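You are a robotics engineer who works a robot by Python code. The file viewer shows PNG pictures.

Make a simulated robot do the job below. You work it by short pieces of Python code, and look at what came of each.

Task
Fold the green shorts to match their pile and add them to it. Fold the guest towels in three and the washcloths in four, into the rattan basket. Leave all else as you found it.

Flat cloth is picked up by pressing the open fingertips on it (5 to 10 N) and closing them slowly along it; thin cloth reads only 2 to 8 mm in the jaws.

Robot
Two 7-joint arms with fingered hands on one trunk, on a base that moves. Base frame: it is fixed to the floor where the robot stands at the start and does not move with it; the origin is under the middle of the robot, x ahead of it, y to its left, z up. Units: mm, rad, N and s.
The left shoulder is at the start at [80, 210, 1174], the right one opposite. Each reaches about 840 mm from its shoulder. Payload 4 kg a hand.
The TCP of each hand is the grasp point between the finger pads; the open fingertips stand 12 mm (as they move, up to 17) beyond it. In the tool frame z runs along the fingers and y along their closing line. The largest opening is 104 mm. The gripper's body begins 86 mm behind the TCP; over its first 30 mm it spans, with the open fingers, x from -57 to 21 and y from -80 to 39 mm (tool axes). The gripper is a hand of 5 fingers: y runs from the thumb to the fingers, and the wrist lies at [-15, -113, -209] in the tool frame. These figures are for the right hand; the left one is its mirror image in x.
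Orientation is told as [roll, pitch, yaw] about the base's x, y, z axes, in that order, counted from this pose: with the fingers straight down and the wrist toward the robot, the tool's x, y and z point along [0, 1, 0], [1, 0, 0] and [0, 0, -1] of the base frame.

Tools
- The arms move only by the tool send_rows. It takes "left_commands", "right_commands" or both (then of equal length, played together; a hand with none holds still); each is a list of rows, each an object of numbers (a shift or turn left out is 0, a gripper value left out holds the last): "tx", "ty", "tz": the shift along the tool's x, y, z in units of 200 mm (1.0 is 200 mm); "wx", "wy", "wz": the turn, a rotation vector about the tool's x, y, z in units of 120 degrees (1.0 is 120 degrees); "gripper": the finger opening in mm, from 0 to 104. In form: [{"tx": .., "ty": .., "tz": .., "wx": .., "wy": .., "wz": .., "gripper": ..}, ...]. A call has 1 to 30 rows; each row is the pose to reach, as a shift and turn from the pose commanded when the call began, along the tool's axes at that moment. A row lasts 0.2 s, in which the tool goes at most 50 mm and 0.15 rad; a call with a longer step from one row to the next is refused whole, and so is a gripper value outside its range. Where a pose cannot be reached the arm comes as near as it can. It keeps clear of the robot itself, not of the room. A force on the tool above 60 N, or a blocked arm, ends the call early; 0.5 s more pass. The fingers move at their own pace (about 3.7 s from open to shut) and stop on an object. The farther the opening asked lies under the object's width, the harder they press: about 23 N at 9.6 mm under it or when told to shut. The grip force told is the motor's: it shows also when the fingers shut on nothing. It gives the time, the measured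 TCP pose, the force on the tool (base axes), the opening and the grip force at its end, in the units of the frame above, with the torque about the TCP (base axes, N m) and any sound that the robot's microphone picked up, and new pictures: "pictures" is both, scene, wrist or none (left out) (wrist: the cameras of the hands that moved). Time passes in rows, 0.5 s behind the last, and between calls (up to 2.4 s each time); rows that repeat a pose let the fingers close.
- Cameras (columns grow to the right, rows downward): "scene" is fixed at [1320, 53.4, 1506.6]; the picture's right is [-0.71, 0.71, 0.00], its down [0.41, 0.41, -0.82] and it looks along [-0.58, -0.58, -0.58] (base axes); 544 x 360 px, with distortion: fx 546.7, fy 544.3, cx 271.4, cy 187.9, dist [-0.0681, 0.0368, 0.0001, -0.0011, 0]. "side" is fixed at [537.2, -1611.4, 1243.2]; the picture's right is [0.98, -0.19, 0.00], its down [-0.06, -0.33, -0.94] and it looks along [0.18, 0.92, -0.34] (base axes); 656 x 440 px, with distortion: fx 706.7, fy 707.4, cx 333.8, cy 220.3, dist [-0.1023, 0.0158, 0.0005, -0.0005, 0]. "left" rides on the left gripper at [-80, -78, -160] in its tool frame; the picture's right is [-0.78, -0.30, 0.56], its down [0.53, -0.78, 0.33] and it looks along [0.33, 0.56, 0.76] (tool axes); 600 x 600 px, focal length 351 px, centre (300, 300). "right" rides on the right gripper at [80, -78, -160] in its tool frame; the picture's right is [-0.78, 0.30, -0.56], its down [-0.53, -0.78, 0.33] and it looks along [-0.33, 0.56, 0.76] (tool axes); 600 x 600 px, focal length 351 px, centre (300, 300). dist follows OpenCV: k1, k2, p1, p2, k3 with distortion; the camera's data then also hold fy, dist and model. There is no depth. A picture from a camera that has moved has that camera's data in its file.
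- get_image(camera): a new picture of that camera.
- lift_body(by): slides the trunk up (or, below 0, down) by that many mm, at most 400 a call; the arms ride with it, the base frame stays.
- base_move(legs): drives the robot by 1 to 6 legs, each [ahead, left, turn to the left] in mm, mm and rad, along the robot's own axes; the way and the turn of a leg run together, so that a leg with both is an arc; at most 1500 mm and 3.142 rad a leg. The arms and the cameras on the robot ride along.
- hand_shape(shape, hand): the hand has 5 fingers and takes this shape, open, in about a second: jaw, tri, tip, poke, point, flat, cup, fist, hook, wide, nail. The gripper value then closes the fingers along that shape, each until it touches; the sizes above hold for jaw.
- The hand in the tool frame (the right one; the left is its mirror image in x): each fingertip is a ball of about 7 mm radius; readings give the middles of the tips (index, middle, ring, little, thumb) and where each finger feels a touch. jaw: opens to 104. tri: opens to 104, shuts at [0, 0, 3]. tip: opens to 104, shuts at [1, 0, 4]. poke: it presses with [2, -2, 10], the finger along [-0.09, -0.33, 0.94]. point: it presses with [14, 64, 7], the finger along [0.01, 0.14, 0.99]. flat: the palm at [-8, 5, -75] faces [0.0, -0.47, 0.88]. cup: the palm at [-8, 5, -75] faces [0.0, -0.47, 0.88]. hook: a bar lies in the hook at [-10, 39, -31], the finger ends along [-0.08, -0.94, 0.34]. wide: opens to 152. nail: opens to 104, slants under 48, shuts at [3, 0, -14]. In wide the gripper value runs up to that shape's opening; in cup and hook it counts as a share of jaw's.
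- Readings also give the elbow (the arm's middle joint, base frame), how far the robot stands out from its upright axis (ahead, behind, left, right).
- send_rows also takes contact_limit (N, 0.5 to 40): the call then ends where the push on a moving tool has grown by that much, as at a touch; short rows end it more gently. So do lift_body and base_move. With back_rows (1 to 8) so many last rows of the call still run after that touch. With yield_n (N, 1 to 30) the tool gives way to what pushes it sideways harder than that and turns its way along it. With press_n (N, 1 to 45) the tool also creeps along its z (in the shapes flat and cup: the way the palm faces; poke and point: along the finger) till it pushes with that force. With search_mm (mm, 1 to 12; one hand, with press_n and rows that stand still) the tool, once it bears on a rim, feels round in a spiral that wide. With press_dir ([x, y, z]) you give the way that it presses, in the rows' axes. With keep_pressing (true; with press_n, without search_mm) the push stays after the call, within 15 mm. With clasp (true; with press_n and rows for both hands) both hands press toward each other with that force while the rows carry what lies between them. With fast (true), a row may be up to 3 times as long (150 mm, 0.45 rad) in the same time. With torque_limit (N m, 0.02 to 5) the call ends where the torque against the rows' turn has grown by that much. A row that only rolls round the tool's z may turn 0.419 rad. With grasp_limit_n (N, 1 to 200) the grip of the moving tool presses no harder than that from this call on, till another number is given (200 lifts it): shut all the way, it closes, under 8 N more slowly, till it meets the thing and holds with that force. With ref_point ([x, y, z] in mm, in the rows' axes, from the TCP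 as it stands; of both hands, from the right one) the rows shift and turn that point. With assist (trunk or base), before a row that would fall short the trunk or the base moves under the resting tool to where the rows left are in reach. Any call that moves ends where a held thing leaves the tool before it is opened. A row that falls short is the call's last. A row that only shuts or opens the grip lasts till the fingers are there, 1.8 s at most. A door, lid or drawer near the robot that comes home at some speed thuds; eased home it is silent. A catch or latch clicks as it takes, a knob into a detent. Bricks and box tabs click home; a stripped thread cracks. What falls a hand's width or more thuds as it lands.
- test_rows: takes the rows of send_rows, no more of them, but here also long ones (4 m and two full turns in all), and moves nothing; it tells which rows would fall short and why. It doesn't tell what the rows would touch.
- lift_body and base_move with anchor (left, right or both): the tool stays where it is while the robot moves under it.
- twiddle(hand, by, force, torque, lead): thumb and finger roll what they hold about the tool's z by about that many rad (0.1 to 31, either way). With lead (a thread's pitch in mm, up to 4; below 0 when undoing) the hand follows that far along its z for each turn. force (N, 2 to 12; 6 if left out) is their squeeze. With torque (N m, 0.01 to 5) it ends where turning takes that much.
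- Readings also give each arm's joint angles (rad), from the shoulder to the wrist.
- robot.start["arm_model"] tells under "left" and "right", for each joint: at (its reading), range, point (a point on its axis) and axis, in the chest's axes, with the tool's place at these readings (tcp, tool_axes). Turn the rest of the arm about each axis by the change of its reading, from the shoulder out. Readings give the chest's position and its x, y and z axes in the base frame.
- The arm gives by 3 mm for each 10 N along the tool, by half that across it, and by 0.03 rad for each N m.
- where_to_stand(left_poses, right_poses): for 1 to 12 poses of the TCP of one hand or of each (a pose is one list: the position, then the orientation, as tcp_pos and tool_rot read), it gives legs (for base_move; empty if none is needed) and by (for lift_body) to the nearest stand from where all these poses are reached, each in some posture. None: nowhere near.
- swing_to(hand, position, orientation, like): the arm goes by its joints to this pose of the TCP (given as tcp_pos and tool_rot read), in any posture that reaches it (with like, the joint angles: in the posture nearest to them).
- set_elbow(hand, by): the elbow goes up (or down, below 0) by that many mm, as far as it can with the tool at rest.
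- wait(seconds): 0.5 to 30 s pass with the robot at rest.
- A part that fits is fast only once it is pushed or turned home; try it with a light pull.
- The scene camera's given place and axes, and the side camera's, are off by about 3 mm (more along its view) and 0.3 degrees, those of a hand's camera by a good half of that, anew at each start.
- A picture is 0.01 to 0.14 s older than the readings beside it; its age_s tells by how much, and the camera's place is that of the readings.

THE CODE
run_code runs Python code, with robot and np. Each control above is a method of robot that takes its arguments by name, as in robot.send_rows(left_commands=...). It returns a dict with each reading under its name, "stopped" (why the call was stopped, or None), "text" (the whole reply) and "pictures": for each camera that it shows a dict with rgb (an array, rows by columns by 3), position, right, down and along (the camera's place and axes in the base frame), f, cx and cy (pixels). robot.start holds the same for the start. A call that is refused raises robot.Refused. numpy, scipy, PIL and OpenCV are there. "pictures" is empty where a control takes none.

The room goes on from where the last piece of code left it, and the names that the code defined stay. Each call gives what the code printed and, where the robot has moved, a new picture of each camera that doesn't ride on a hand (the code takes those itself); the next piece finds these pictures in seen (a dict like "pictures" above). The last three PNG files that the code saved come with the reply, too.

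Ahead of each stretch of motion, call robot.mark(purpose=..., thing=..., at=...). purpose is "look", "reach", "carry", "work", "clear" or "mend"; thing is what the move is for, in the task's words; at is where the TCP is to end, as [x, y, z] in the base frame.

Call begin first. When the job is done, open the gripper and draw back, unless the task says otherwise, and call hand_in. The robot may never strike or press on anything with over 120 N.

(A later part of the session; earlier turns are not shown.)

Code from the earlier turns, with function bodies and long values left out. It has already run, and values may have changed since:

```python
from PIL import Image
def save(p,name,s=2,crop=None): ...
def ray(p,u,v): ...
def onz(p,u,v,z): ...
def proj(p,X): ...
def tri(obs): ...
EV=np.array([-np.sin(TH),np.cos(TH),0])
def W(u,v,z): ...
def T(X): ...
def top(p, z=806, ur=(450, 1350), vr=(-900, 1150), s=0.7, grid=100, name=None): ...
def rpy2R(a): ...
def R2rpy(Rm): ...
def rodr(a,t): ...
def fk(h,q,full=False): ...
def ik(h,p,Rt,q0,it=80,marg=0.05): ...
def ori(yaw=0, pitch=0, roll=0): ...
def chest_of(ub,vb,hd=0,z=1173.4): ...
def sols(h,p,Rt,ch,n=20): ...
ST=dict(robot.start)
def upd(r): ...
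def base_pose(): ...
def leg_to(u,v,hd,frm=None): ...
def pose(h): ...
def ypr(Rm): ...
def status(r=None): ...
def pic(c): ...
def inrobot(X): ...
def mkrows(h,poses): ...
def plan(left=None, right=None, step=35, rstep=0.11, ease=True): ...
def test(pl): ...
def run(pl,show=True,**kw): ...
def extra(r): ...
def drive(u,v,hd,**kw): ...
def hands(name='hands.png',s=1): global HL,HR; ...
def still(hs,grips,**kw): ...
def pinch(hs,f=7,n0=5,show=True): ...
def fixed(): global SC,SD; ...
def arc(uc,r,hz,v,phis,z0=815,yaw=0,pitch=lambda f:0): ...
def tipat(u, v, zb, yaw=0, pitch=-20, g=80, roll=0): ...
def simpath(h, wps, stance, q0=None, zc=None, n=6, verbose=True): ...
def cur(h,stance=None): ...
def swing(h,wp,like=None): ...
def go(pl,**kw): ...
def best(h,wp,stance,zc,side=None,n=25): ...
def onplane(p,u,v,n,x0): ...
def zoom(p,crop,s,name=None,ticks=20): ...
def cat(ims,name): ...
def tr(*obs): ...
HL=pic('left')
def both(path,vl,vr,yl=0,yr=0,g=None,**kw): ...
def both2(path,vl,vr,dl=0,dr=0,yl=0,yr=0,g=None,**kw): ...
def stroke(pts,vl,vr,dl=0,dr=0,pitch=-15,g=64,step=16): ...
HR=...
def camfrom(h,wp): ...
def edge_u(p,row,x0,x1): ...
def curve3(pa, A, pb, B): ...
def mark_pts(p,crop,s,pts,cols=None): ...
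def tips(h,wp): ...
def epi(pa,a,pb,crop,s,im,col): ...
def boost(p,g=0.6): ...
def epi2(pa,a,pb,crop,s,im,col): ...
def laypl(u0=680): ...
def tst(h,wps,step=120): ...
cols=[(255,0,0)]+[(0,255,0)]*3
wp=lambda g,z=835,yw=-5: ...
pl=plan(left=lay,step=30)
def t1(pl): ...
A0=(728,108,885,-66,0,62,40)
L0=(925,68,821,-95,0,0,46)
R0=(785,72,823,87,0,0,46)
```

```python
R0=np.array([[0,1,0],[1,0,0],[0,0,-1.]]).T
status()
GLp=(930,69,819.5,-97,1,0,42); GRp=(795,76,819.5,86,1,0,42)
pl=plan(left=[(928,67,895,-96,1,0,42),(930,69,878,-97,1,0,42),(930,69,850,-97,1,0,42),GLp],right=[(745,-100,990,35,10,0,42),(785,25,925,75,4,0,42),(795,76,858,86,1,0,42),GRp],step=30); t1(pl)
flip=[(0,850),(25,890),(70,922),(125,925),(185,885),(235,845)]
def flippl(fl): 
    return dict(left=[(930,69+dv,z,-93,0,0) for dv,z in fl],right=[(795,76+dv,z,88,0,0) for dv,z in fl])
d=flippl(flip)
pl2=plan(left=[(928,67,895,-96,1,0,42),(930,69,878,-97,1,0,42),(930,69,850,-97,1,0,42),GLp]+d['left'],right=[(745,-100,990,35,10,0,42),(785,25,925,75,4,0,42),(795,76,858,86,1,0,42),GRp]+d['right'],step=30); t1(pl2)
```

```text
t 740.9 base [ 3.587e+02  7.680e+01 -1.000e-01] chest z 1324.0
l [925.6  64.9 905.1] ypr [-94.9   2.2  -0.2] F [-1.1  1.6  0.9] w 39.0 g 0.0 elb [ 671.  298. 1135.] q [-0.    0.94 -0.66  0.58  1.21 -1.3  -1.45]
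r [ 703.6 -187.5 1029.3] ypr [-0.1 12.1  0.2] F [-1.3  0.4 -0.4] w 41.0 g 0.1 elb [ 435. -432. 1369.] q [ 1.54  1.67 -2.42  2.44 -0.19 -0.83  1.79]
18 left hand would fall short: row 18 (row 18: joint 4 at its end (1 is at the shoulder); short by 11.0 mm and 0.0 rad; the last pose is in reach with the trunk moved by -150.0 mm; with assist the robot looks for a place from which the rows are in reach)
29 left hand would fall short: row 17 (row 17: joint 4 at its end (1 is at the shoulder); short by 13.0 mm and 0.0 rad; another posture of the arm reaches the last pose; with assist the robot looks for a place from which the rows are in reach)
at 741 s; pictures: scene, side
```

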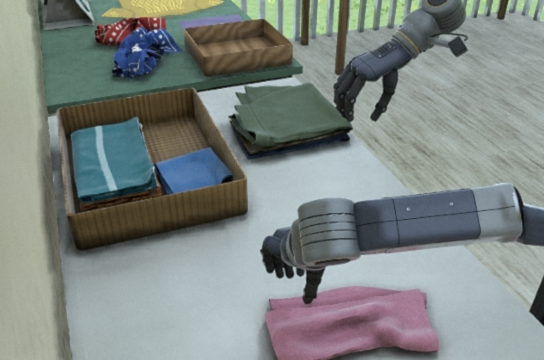

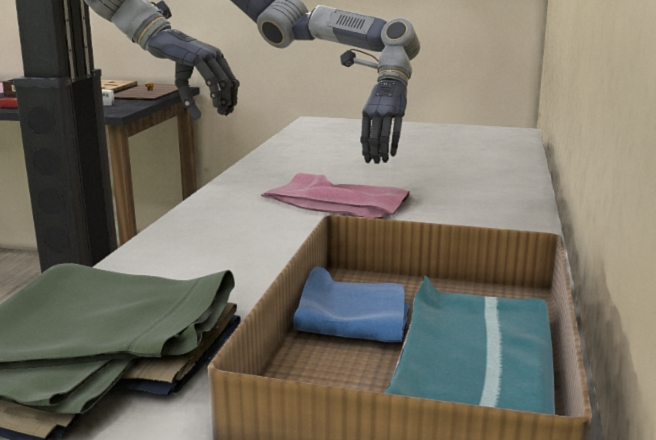

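```python
robot.mark(purpose='mend',thing='pink washcloth',at=W(930,69,820).tolist())
upd(robot.lift_body(by=-45))
pl=plan(left=[(927,66,858,-96,1,0,42),(930,69,855,-97,1,0,42),(930,69,850,-97,1,0,42)],right=[(745,-100,965,35,10,0,42),(785,25,915,75,4,0,42),(795,76,852,86,1,0,42)],step=30)
r=go(pl)
hands('hands.png',1.0); fixed()
tl,trr=tips('left',GLp),tips('right',GRp)
cat([mark_pts(boost(HL,0.6),(250,200,600,560),2.2,tl+trr,cols+cols),mark_pts(boost(HR,0.6),(0,200,350,560),2.2,tl+trr,cols+cols)],'z.png')
```

```text
t 746.8 base [ 3.587e+02  7.680e+01 -1.000e-01] chest z 1279.7
l [929.7  68.9 849.9] ypr [-97.    1.    0.2] F [-2.2  0.9 -0.1] w 41.0 g 0.0 elb [ 677.  292. 1098.] q [-0.03  0.97 -0.68  0.5   1.23 -1.29 -1.52]
r [795.4  76.3 850.6] ypr [86.1  0.9  0.1] F [-0.9  0.1 -0.3] w 41.0 g 0.0 elb [ 728. -213. 1295.] q [ 0.23  1.57 -2.48  1.4  -0.04  0.26  1.48]
  | left joints allow a turn about the tool's z of: [0.175, -1.92]
  | right joints allow a turn about the tool's z of: [2.793, -1.92]
at 747 s; pictures: scene, side, hands.png, z.png
```

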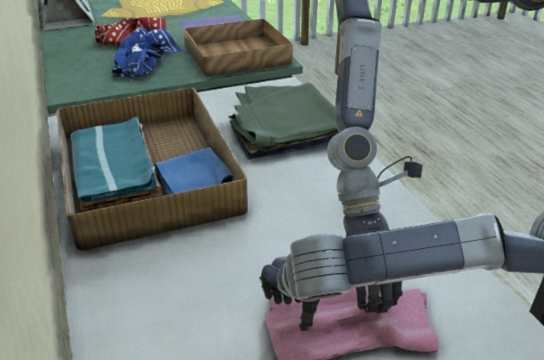

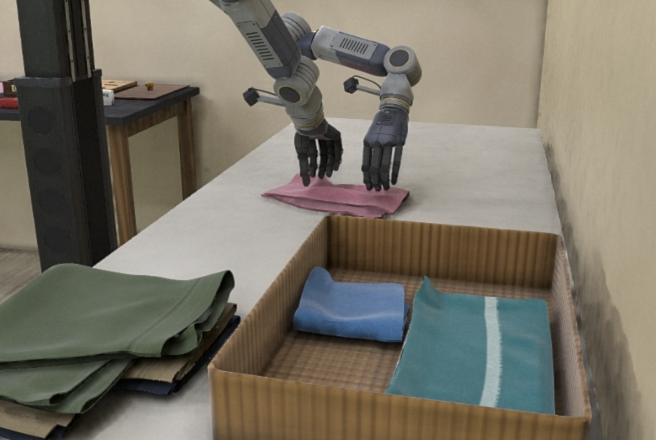

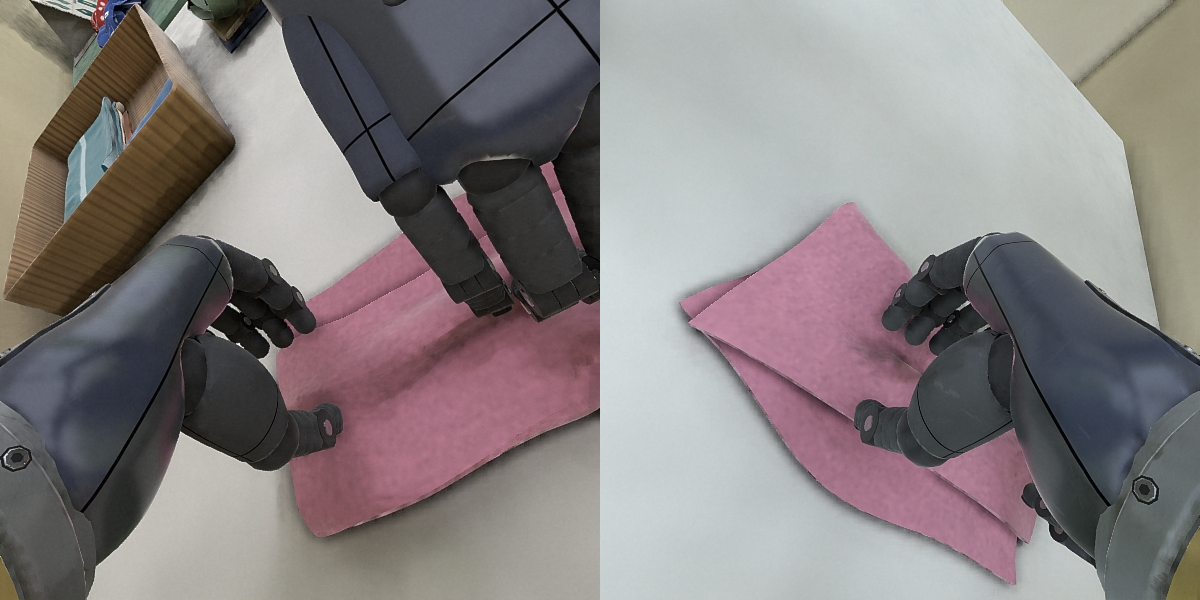

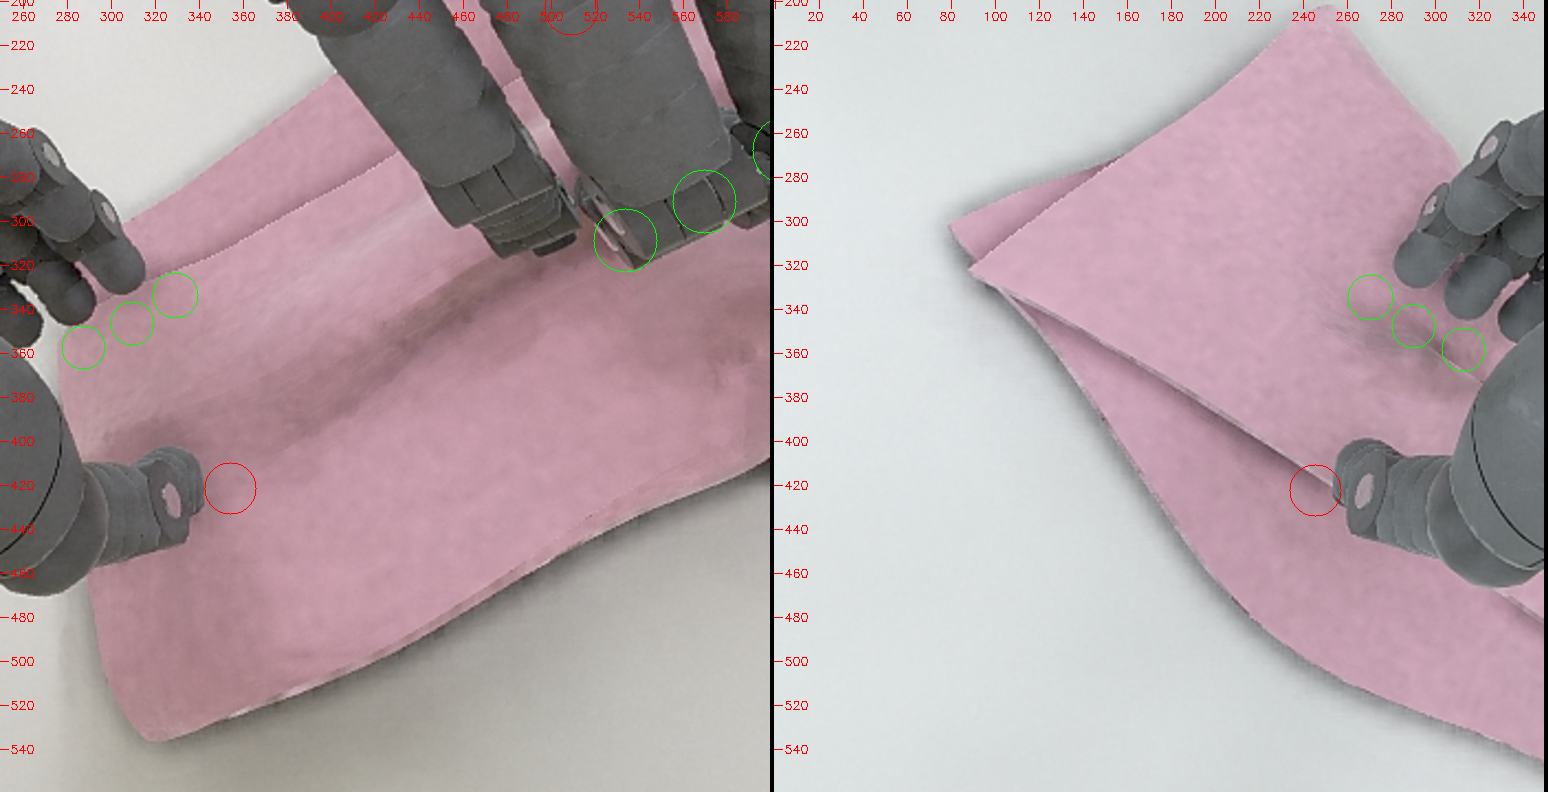

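```python
r=go(plan(left=[(930,69,819,-97,1,0,42)],right=[(795,75,819,86,1,0,42)],step=14))
r=still(['left','right'],[34,26,18,10,0,0]); status(r)
hands('hands.png',1.0); fixed()
cat([zoom(boost(SC,0.7),(240,220,480,360),3.5),zoom(boost(SD,0.7),(250,140,430,240),5)],'z.png')
```

```text
t 748.0 base [ 3.587e+02  7.680e+01 -1.000e-01] chest z 1279.7
l [930.2  68.7 819.3] ypr [-97.1   1.    0.1] F [-3.1 -0.4  0.1] w 41.0 g 0.1 elb [ 680.  277. 1102.] q [-0.09  0.99 -0.65  0.33  1.26 -1.23 -1.64]
r [794.9  75.5 819.7] ypr [86.   0.9  0.1] F [-0.7 -0.4  2.2] w 41.0 g 0.0 elb [ 728. -213. 1265.] q [ 0.22  1.47 -2.48  1.32 -0.05  0.26  1.44]
  | left joints allow a turn about the tool's z of: [0.0, -1.92]
  | right joints allow a turn about the tool's z of: [2.967, -1.92]
t 750.0 base [ 3.587e+02  7.680e+01 -1.000e-01] chest z 1279.7
l [930.5  68.5 819. ] ypr [-97.    1.1   0.1] F [-5.3 -0.1  1.1] w 10.5 g 23.7 elb [ 680.  276. 1103.] q [-0.09  1.   -0.64  0.32  1.26 -1.23 -1.64]
r [794.8  75.6 819.9] ypr [86.   0.9  0.1] F [0.4 0.2 2.2] w 10.1 g 23.7 elb [ 728. -213. 1265.] q [ 0.22  1.47 -2.48  1.32 -0.05  0.26  1.44]
at 750 s; pictures: scene, side, hands.png, z.png
```

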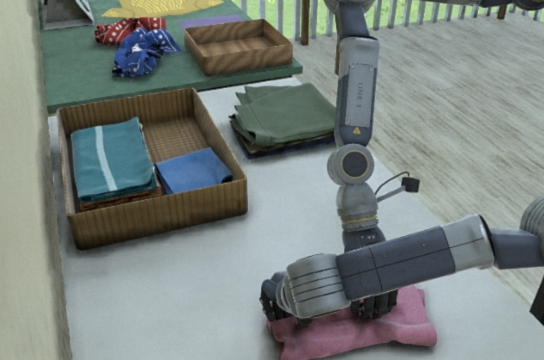

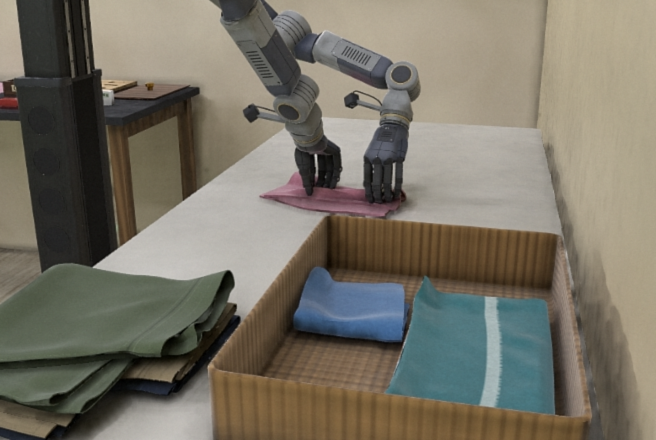

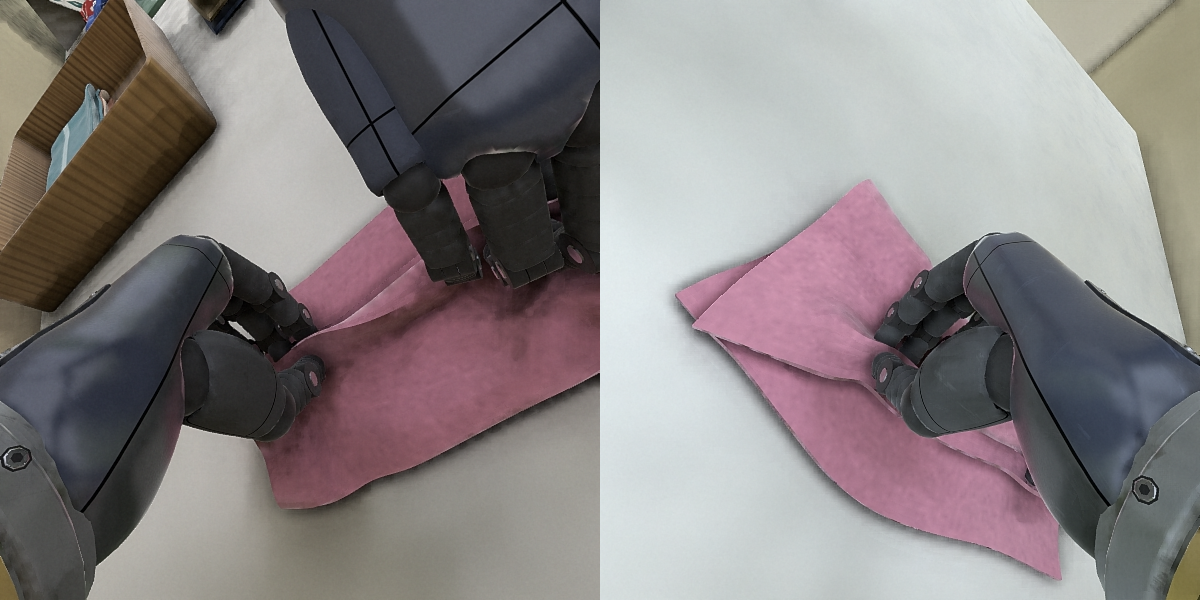

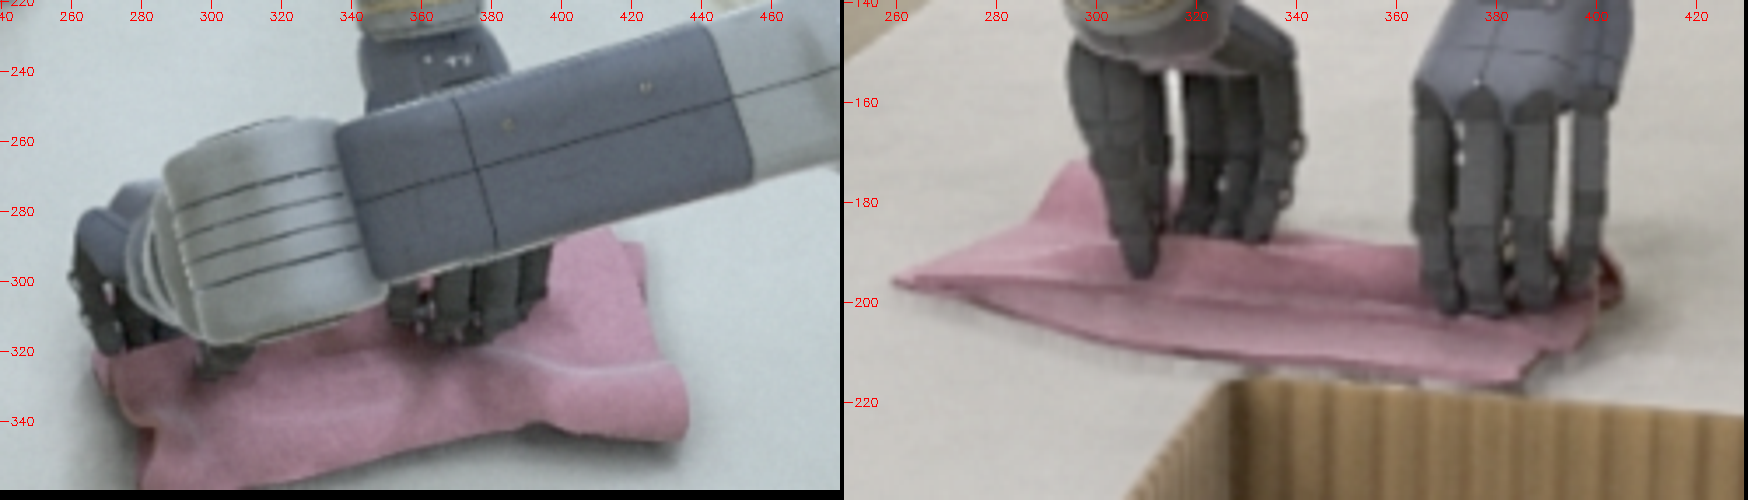

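```python
robot.mark(purpose='mend',thing='pink washcloth',at=W(920,278,850).tolist())
fl=[(4,850,0),(28,892,2),(68,917,5),(118,916,8),(168,888,12),(210,852,15)]
pl=plan(left=[(930-0.04*dv,69+dv,z,-97+dv/35,p,0) for dv,z,p in fl],right=[(795-0.04*dv,75+dv*0.97,z,86+dv/70,-p*0.7,0) for dv,z,p in fl],step=22)
r=go(pl)
hands('hands.png',1.0); fixed()
cat([zoom(boost(SC,0.7),(240,220,480,360),3.5),zoom(boost(SD,0.7),(230,110,430,240),4.5)],'z.png')
```

```text
t 753.6 base [ 3.587e+02  7.680e+01 -1.000e-01] chest z 1277.8
l [921.3 281.  851.7] ypr [-91.1  14.7  -0.3] F [-3.7  0.5 -1.7] w 4.7 g 22.6 elb [ 647.  392. 1091.] q [ 0.42  0.96 -0.58  0.39  1.35 -1.57 -1.92]
r [787.4 279.6 851.2] ypr [ 88.7 -10.5  -0.3] F [ 0.8 -0.3  0.1] w 5.5 g 22.9 elb [ 710.   -7. 1276.] q [-0.48  1.51 -2.47  0.84 -0.52  0.5   2.4 ]
  | left joints allow a turn about the tool's z of: [0.175, -2.094]
  | right joints allow a turn about the tool's z of: [0.175, -0.524]
at 754 s; pictures: scene, side, hands.png, z.png
```

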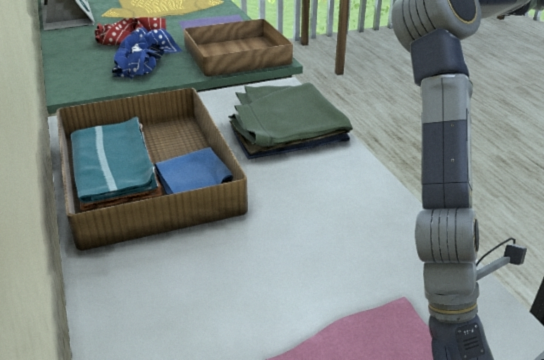

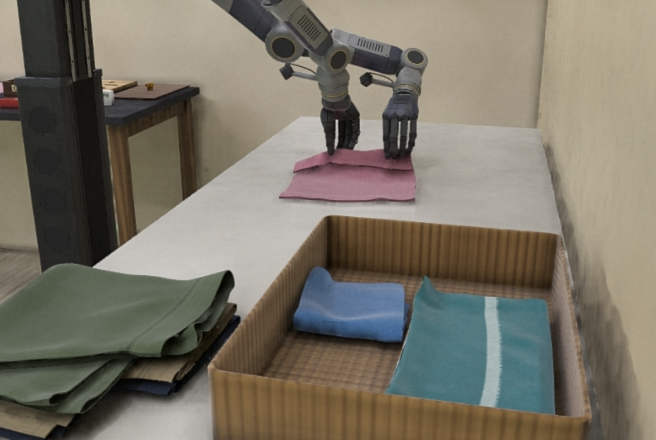

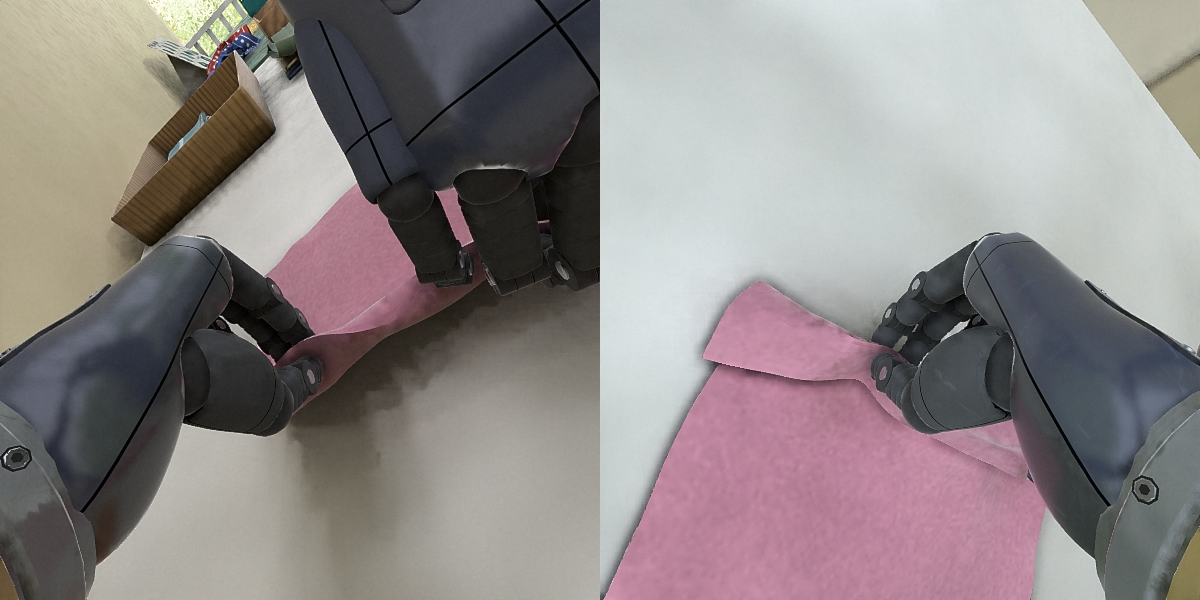

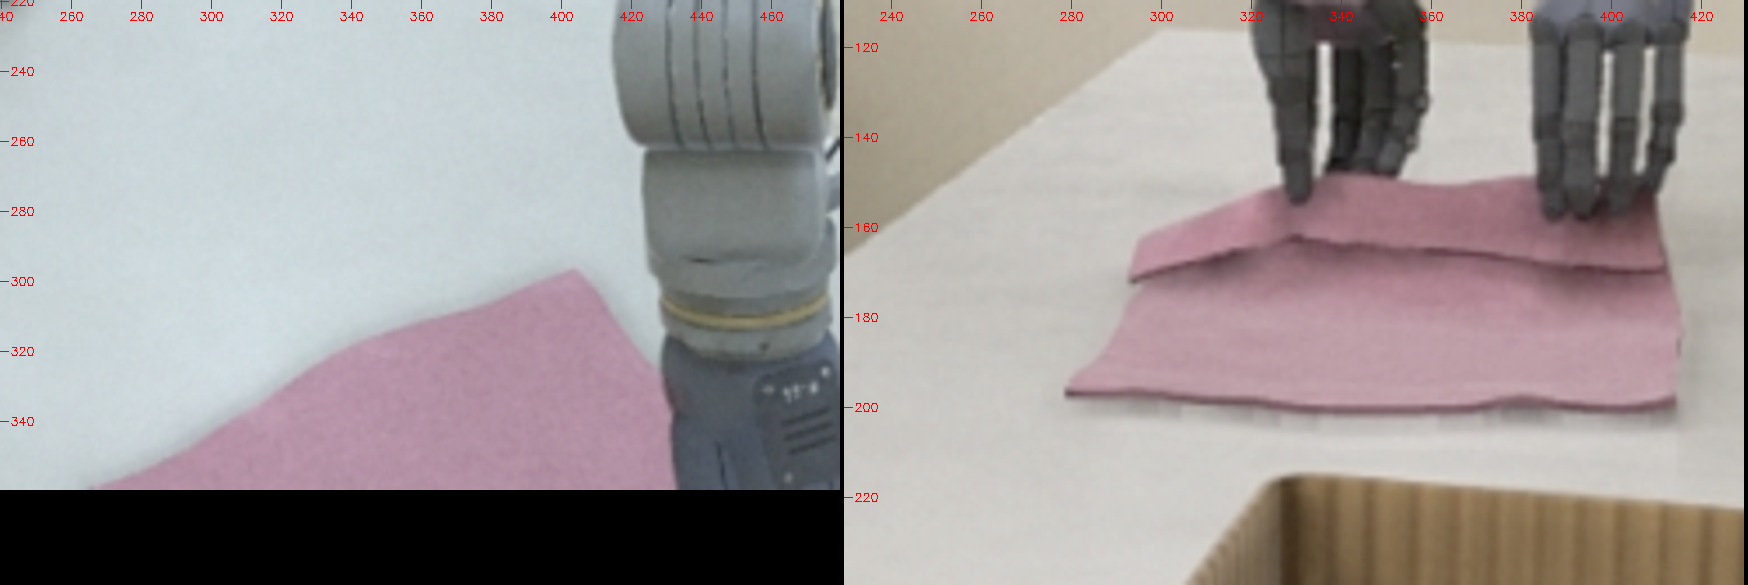

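```python
r=still(['left','right'],[14,22,30]); status(r)
hands('hands.png',1.0); fixed(); zoom(boost(SD,0.7),(230,110,450,240),4,'z.png')
Lw=[(918,290,900,-85,12,0,36),(890,320,945,-50,8,0,38),(850,318,945,-15,4,0,38),(838,315,935,0,2,0,38)]
for Rw in ([(785,262,900,85,0,0,36),(790,180,945,55,12,0,38),(820,125,945,18,10,0,38),(838,118,935,0,2,0,38)],
           [(785,262,900,85,5,0,36),(790,170,945,60,20,0,38),(820,120,945,20,16,0,38),(838,118,935,0,2,0,38)]):
    t1(plan(left=Lw,right=Rw,step=30))
```

```text
t 756.1 base [ 3.587e+02  7.680e+01 -1.000e-01] chest z 1277.8
l [921.4 279.3 851.7] ypr [-91.   14.6  -0.3] F [-1.6  0.5 -1.6] w 28.5 g 0.0 elb [ 647.  392. 1091.] q [ 0.42  0.95 -0.58  0.4   1.35 -1.57 -1.92]
r [786.9 278.1 851.5] ypr [ 88.7 -10.4  -0.3] F [-1.6  0.3 -0.3] w 28.9 g 0.1 elb [ 711.   -8. 1277.] q [-0.48  1.52 -2.47  0.85 -0.52  0.5   2.4 ]
18 every row is in reach
20 every row is in reach
at 756 s; pictures: scene, side, hands.png, z.png
```

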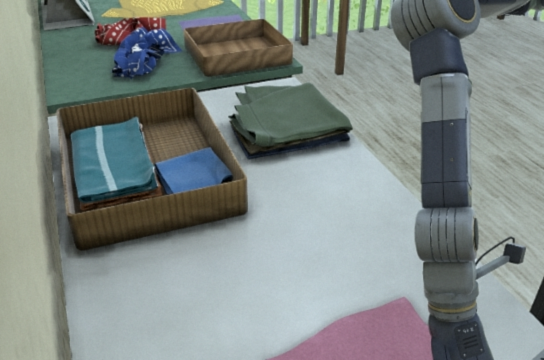

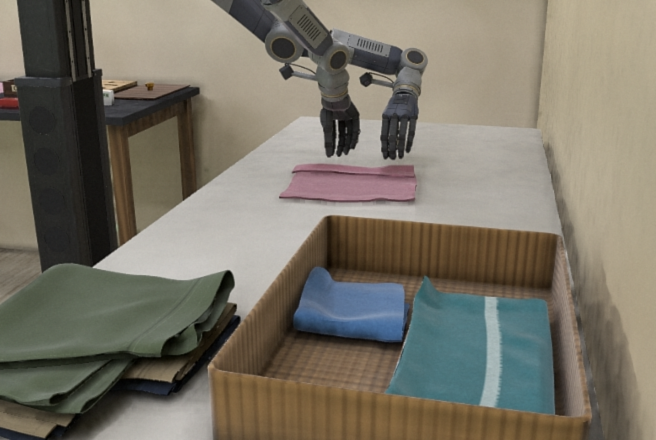

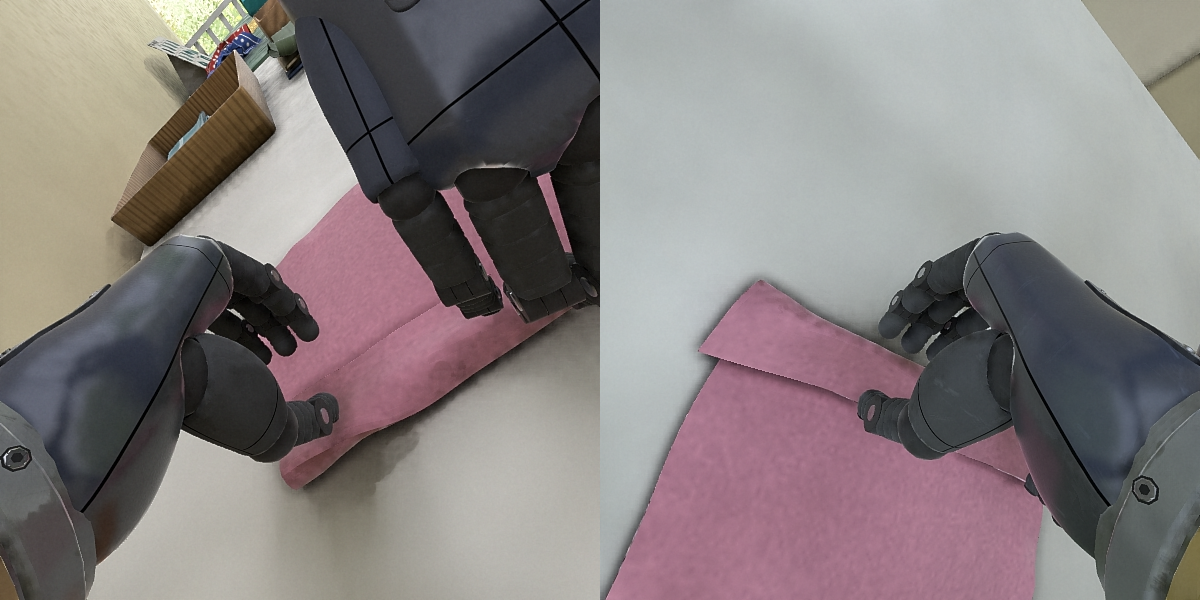

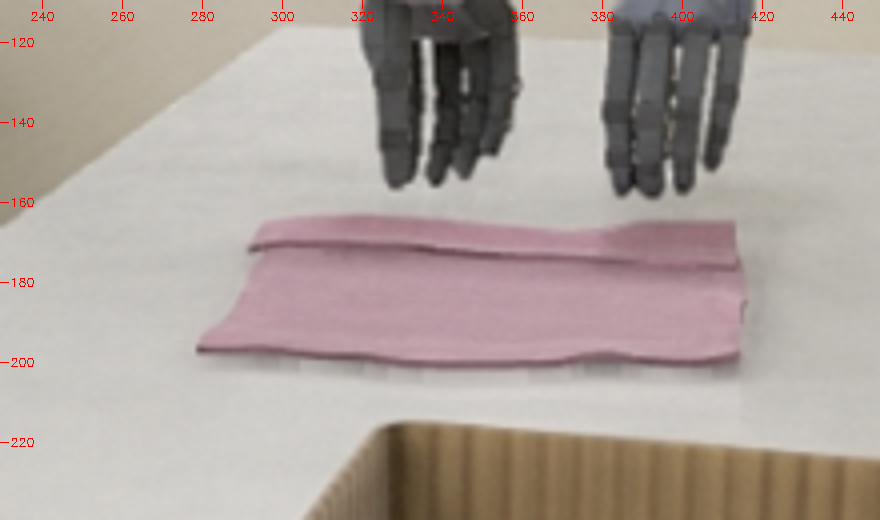

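```python
cat([top(HL,814,(660,1020),(60,340),2.3,20),top(HR,814,(660,1020),(60,340),2.3,20)],'top.png')
print('near lip corner',tr((HR,99,351),(SD,291,172)),'near fold',tr((HR,160,279),(SD,296,165)))
```

```text
near lip corner ([699.0, 245.0, 808.0], [0.2, 0.2]) near fold ([701.0, 293.0, 812.0], [4.3, 4.3])
at 756 s; pictures: top.png
```

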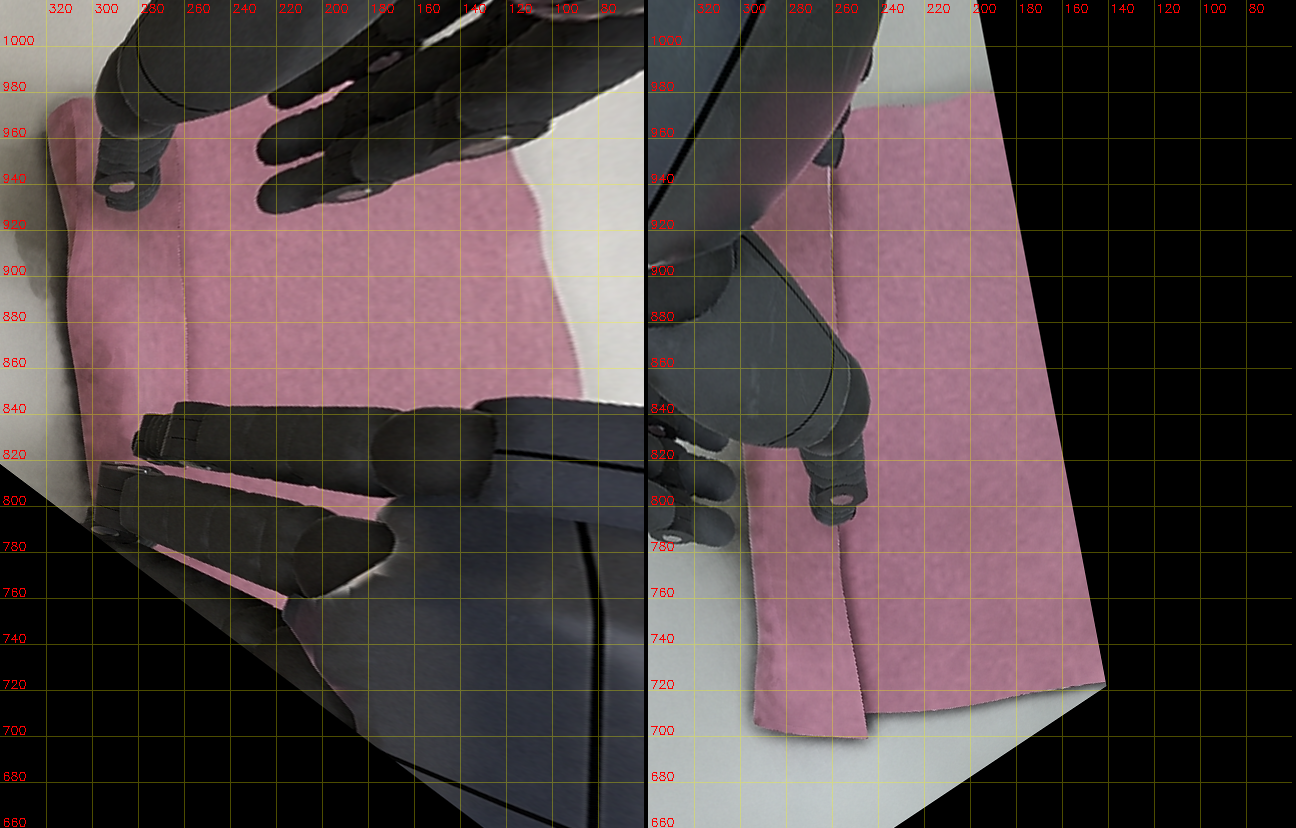

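```python
robot.mark(purpose='mend',thing='pink washcloth',at=W(915,293,818).tolist())
def wl(g,z): d=g+15; return (912,256+(g-22)/2,z,-92,-np.degrees(1/d),0,g)
def wr(g,z): d=g+15; return (765,249+(g-22)/2,z,87,np.degrees(4/d),0,g)
r=go(plan(left=[wl(22,842),wl(22,822)],right=[wr(22,842),wr(22,822)],step=16))
if r is not None:
    r=still(['left','right'],[None]*4,press_n=5); status(r)
    zl,zr=T(ST['left_tcp_pos'])[2],T(ST['right_tcp_pos'])[2]
    gs=[22,27,32,38,44,50,56,62,68,74,80,86,92,98]
    P={h:[(W(*w[:3]),ori(*w[3:6]),w[6]) for w in ws] for h,ws in dict(left=[wl(g,zl) for g in gs],right=[wr(g,zr) for g in gs]).items()}
    t1(P)
hands('hands.png',1.0)
```

```text
t 757.7 base [ 3.587e+02  7.680e+01 -1.000e-01] chest z 1279.3
l [911.9 254.7 822.8] ypr [-91.8  -1.    0. ] F [-1.   0.8 -0.8] w 21.4 g 0.1 elb [ 628.  381. 1068.] q [ 0.4   0.84 -0.71  0.68  1.14 -1.44 -1.67]
r [764.8 248.6 821.8] ypr [87.3  6.1  0.2] F [-1.6  0.7 -0.3] w 21.4 g 0.0 elb [ 730. -114. 1214.] q [-0.12  1.31 -2.23  1.11 -0.66  0.19  2.12]
  | left joints allow a turn about the tool's z of: [0.524, -2.269]
  | right joints allow a turn about the tool's z of: [0.349, -1.222]
t 759.0 base [ 3.587e+02  7.680e+01 -1.000e-01] chest z 1279.4
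l [912.6 255.3 815.6] ypr [-91.7  -1.1   0.1] F [-1.4  2.3  2.5] w 22.2 g 0.0 elb [ 630.  378. 1068.] q [ 0.39  0.84 -0.7   0.64  1.15 -1.42 -1.7 ]
r [765.  248.8 817.2] ypr [87.3  6.2  0.1] F [-1.4 -0.5  4.1] w 22.6 g 0.0 elb [ 729. -114. 1208.] q [-0.13  1.29 -2.22  1.09 -0.66  0.2   2.11]
14 every row is in reach
at 759 s; pictures: scene, side, hands.png
```

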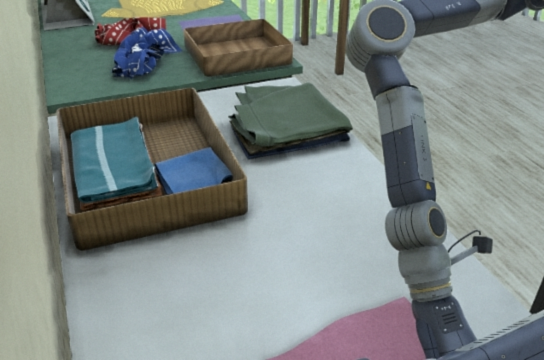

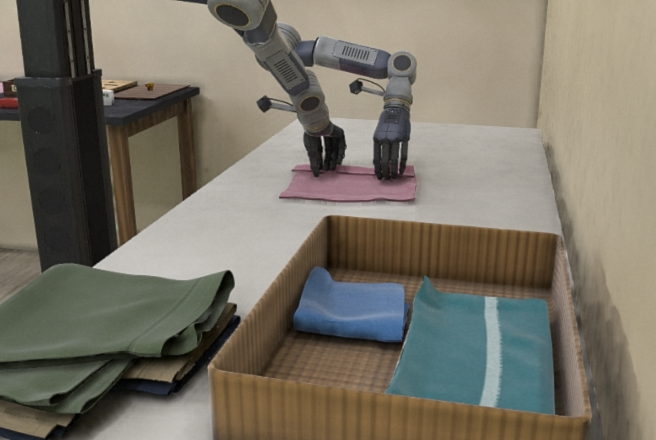

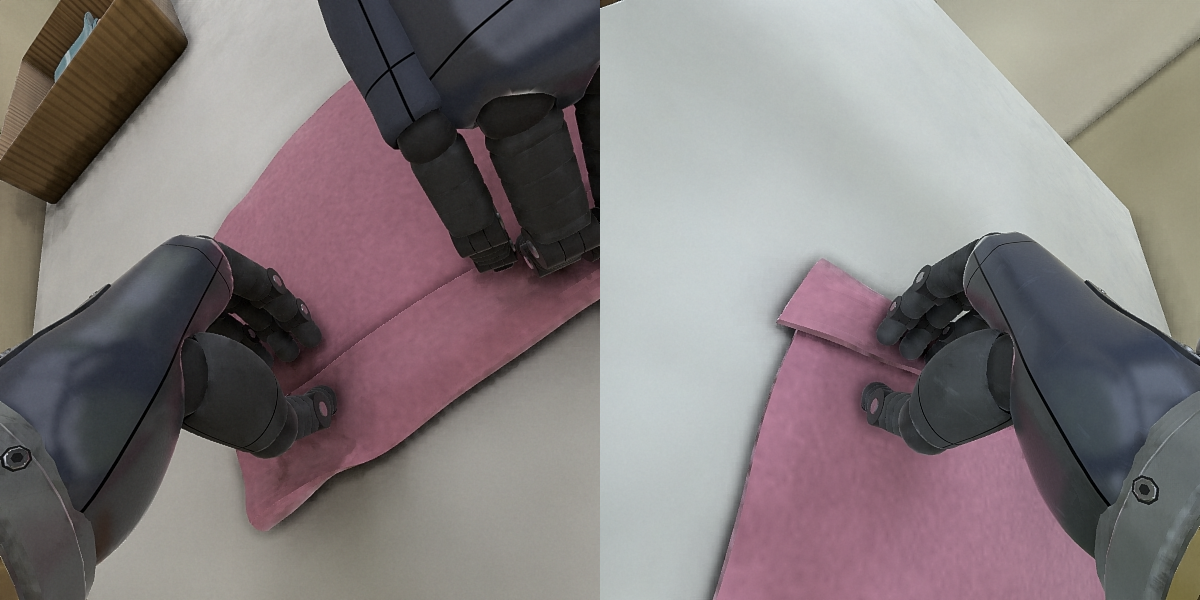

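```python
r=run(P,press_n=5)
hands('hands.png',1.0); fixed(); zoom(boost(SD,0.7),(230,110,450,240),4,'z.png');
```

```text
t 762.3 base [ 3.586e+02  7.690e+01 -1.000e-01] chest z 1279.2
l [912.3 294.2 813. ] ypr [-92.3  -0.3   0.2] F [-1.3  1.2  4.2] w 95.2 g 0.2 elb [ 632.  389. 1076.] q [ 0.43  0.88 -0.68  0.56  1.16 -1.46 -1.81]
r [765.7 287.4 814.5] ypr [86.9  1.7 -0.1] F [-1.6  0.6  2.1] w 95.2 g 0.1 elb [ 721.  -51. 1224.] q [-0.34  1.34 -2.3   0.94 -0.6   0.24  2.25]
  | left joints allow a turn about the tool's z of: [0.349, -2.094]
  | right joints allow a turn about the tool's z of: [0.175, -0.698]
at 762 s; pictures: scene, side, hands.png, z.png
```

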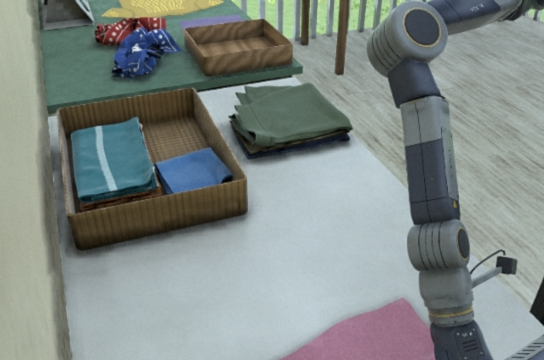

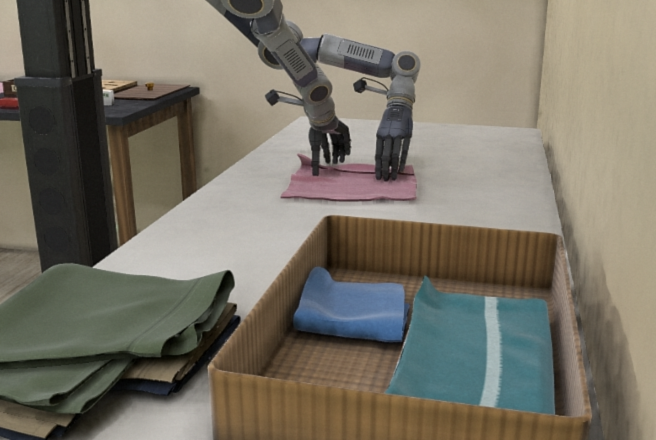

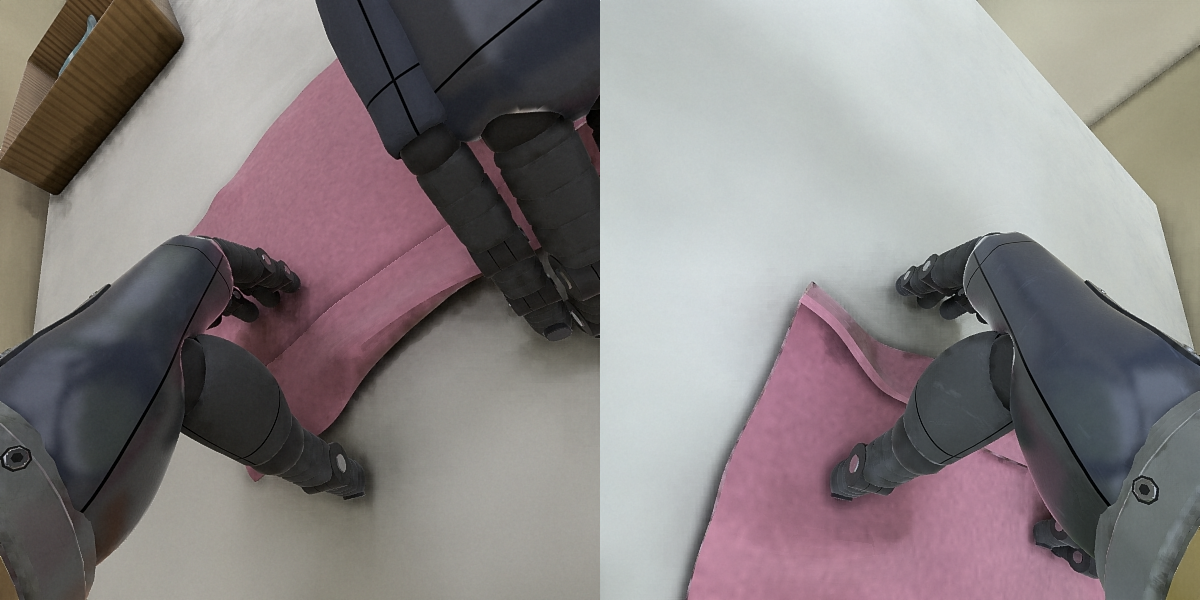

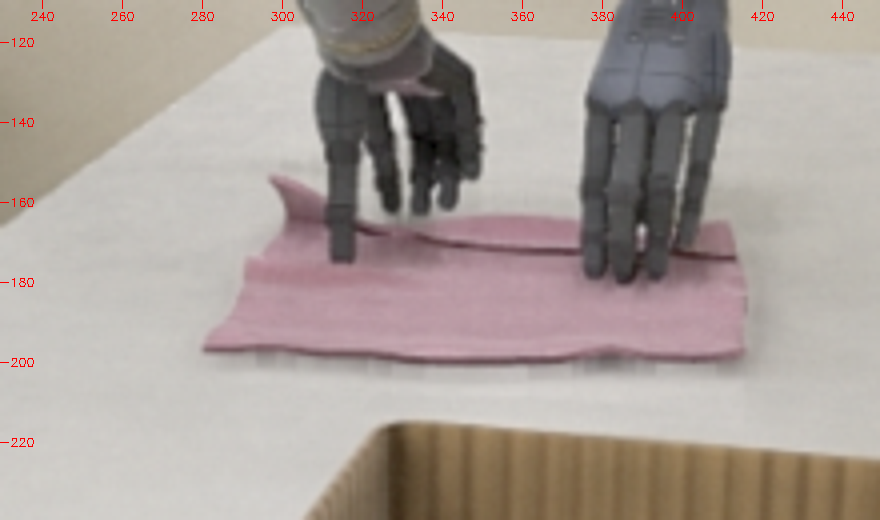

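```python
cat([zoom(boost(HR,0.6),(150,260,340,450),4,ticks=10),zoom(boost(SD,0.6),(280,140,360,190),10,ticks=10)],'z.png')
hp=curve3(HR,[(205,300),(228,320),(250,347),(270,377),(300,400)],SD,[(297,153),(304,157),(311,163),(322,167),(335,169),(345,171)])
print('fold at near end',T(onz(HR,211,283,812)).round(),T(onz(HR,280,345,815)).round())
def thumbat(u,v,zb,yaw,pitch,g):
    off=T(ori(yaw,pitch,0)@np.array([0,-(g/2+7.5),2])); return (u-off[0],v-off[1],zb+7-off[2],yaw,pitch,0,g)
for bu,bv in [(390,215)]:
    du,dv=358.7-bu,76.8-bv
    ws=[thumbat(u+du,v+dv,z,y,10,70) for u,v,z,y in [(728,272,850,70),(728,272,811,70),(760,297,811,68),(850,304,811,62),(960,312,811,55)]]
    print(np.round(ws,0)); t1(plan(right=[(765,285,860,87,3,0,90)]+ws,left=[(912,294,865,-92,0,0,90),(880,330,930,-60,5,0,60),(840,380,960,-20,5,0,40),(830,400,970,0,5,0,38),(830,400,970,0,5,0,38),(830,400,970,0,5,0,38)],step=30))
```

```text
(205, 300) (297, 153) [703.0, 281.0, 843.0] [0.5, 0.5]
(228, 320) (302, 156) [716.0, 281.0, 837.0] [0.0, 0.0]
(250, 347) (310, 163) [735.0, 282.0, 823.0] [0.0, 0.0]
(270, 377) (316, 165) [751.0, 273.0, 820.0] [0.0, 0.0]
(300, 400) (326, 168) [774.0, 271.0, 816.0] [0.0, 0.0]
fold at near end [707. 309. 812.] [754. 295. 815.]
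[[711. 173. 866.  70.  10.   0.  70.]
 [711. 173. 827.  70.  10.   0.  70.]
 [744. 197. 827.  68.  10.   0.  70.]
 [838. 202. 827.  62.  10.   0.  70.]
 [953. 208. 827.  55.  10.   0.  70.]]
25 every row is in reach
at 762 s; pictures: scene, side, z.png
```

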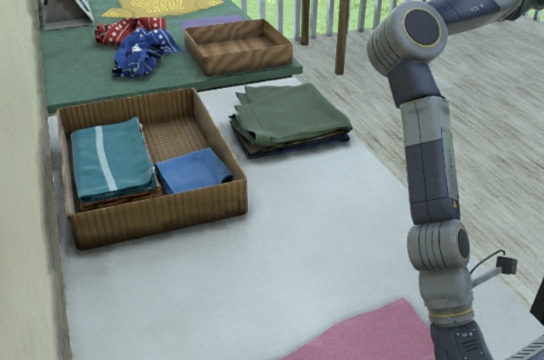

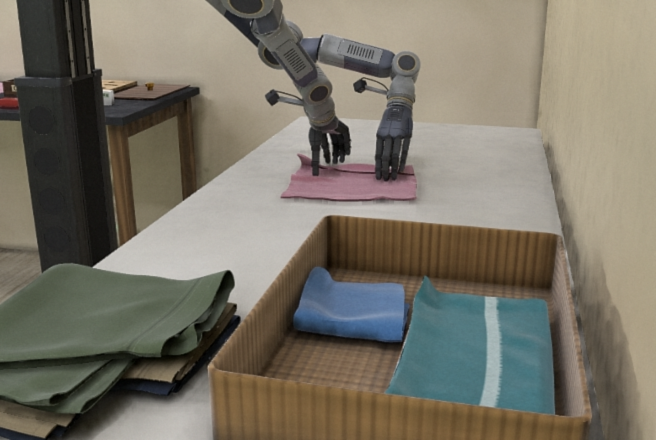

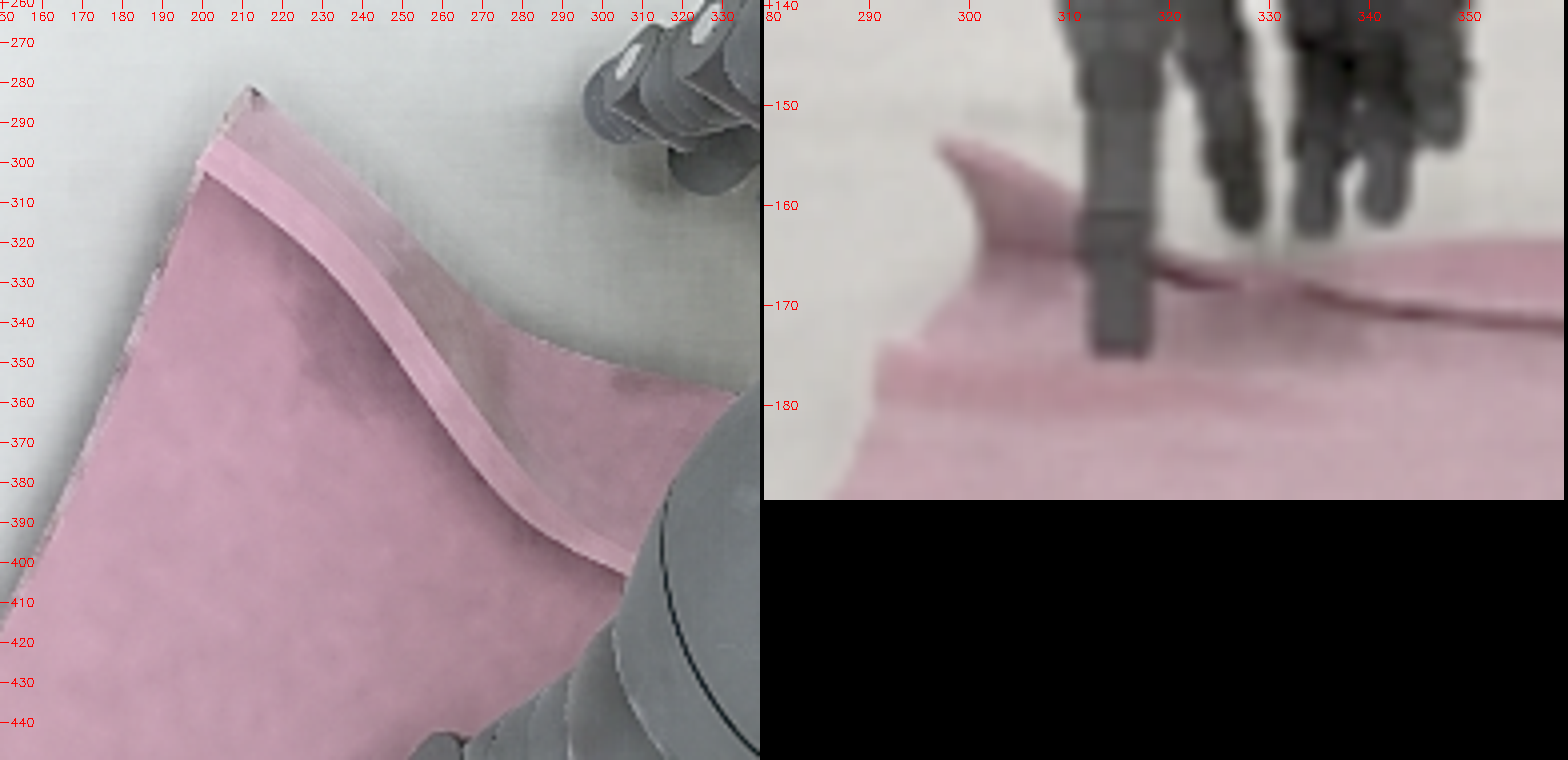

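```python
robot.mark(purpose='mend',thing='pink washcloth',at=W(790,350,825).tolist())
ws=[thumbat(u,v,z,y,p,g) for u,v,z,y,p,g in [(755,238,818,82,7,90),(724,256,814,75,9,84),(722,272,809,72,9,80),(728,304,809,70,9,80),(765,312,809,68,9,80)]]
r=go(plan(right=ws,step=12))
hands('hands.png',1.0); fixed(); zoom(boost(SD,0.7),(250,120,450,220),4.5,'z.png');
```

```text
t 765.4 base [ 3.587e+02  7.680e+01 -1.000e-01] chest z 1278.0
l [911.8 293.3 813.7] ypr [-92.4  -0.2   0.1] F [-3.1 -0.1  4.9] w 94.0 g 0.2 elb [ 632.  389. 1075.] q [ 0.43  0.88 -0.68  0.56  1.16 -1.46 -1.81]
r [781.6 355.3 825.5] ypr [68.2  9.1  0.3] F [-1.4  0.4  0.2] w 80.0 g 0.0 elb [ 694.   17. 1238.] q [-0.57  1.38 -2.51  0.84 -0.04 -0.06  2.25]
  | right joints allow a turn about the tool's z of: [0.0, -0.873]
at 765 s; pictures: scene, side, hands.png, z.png
```

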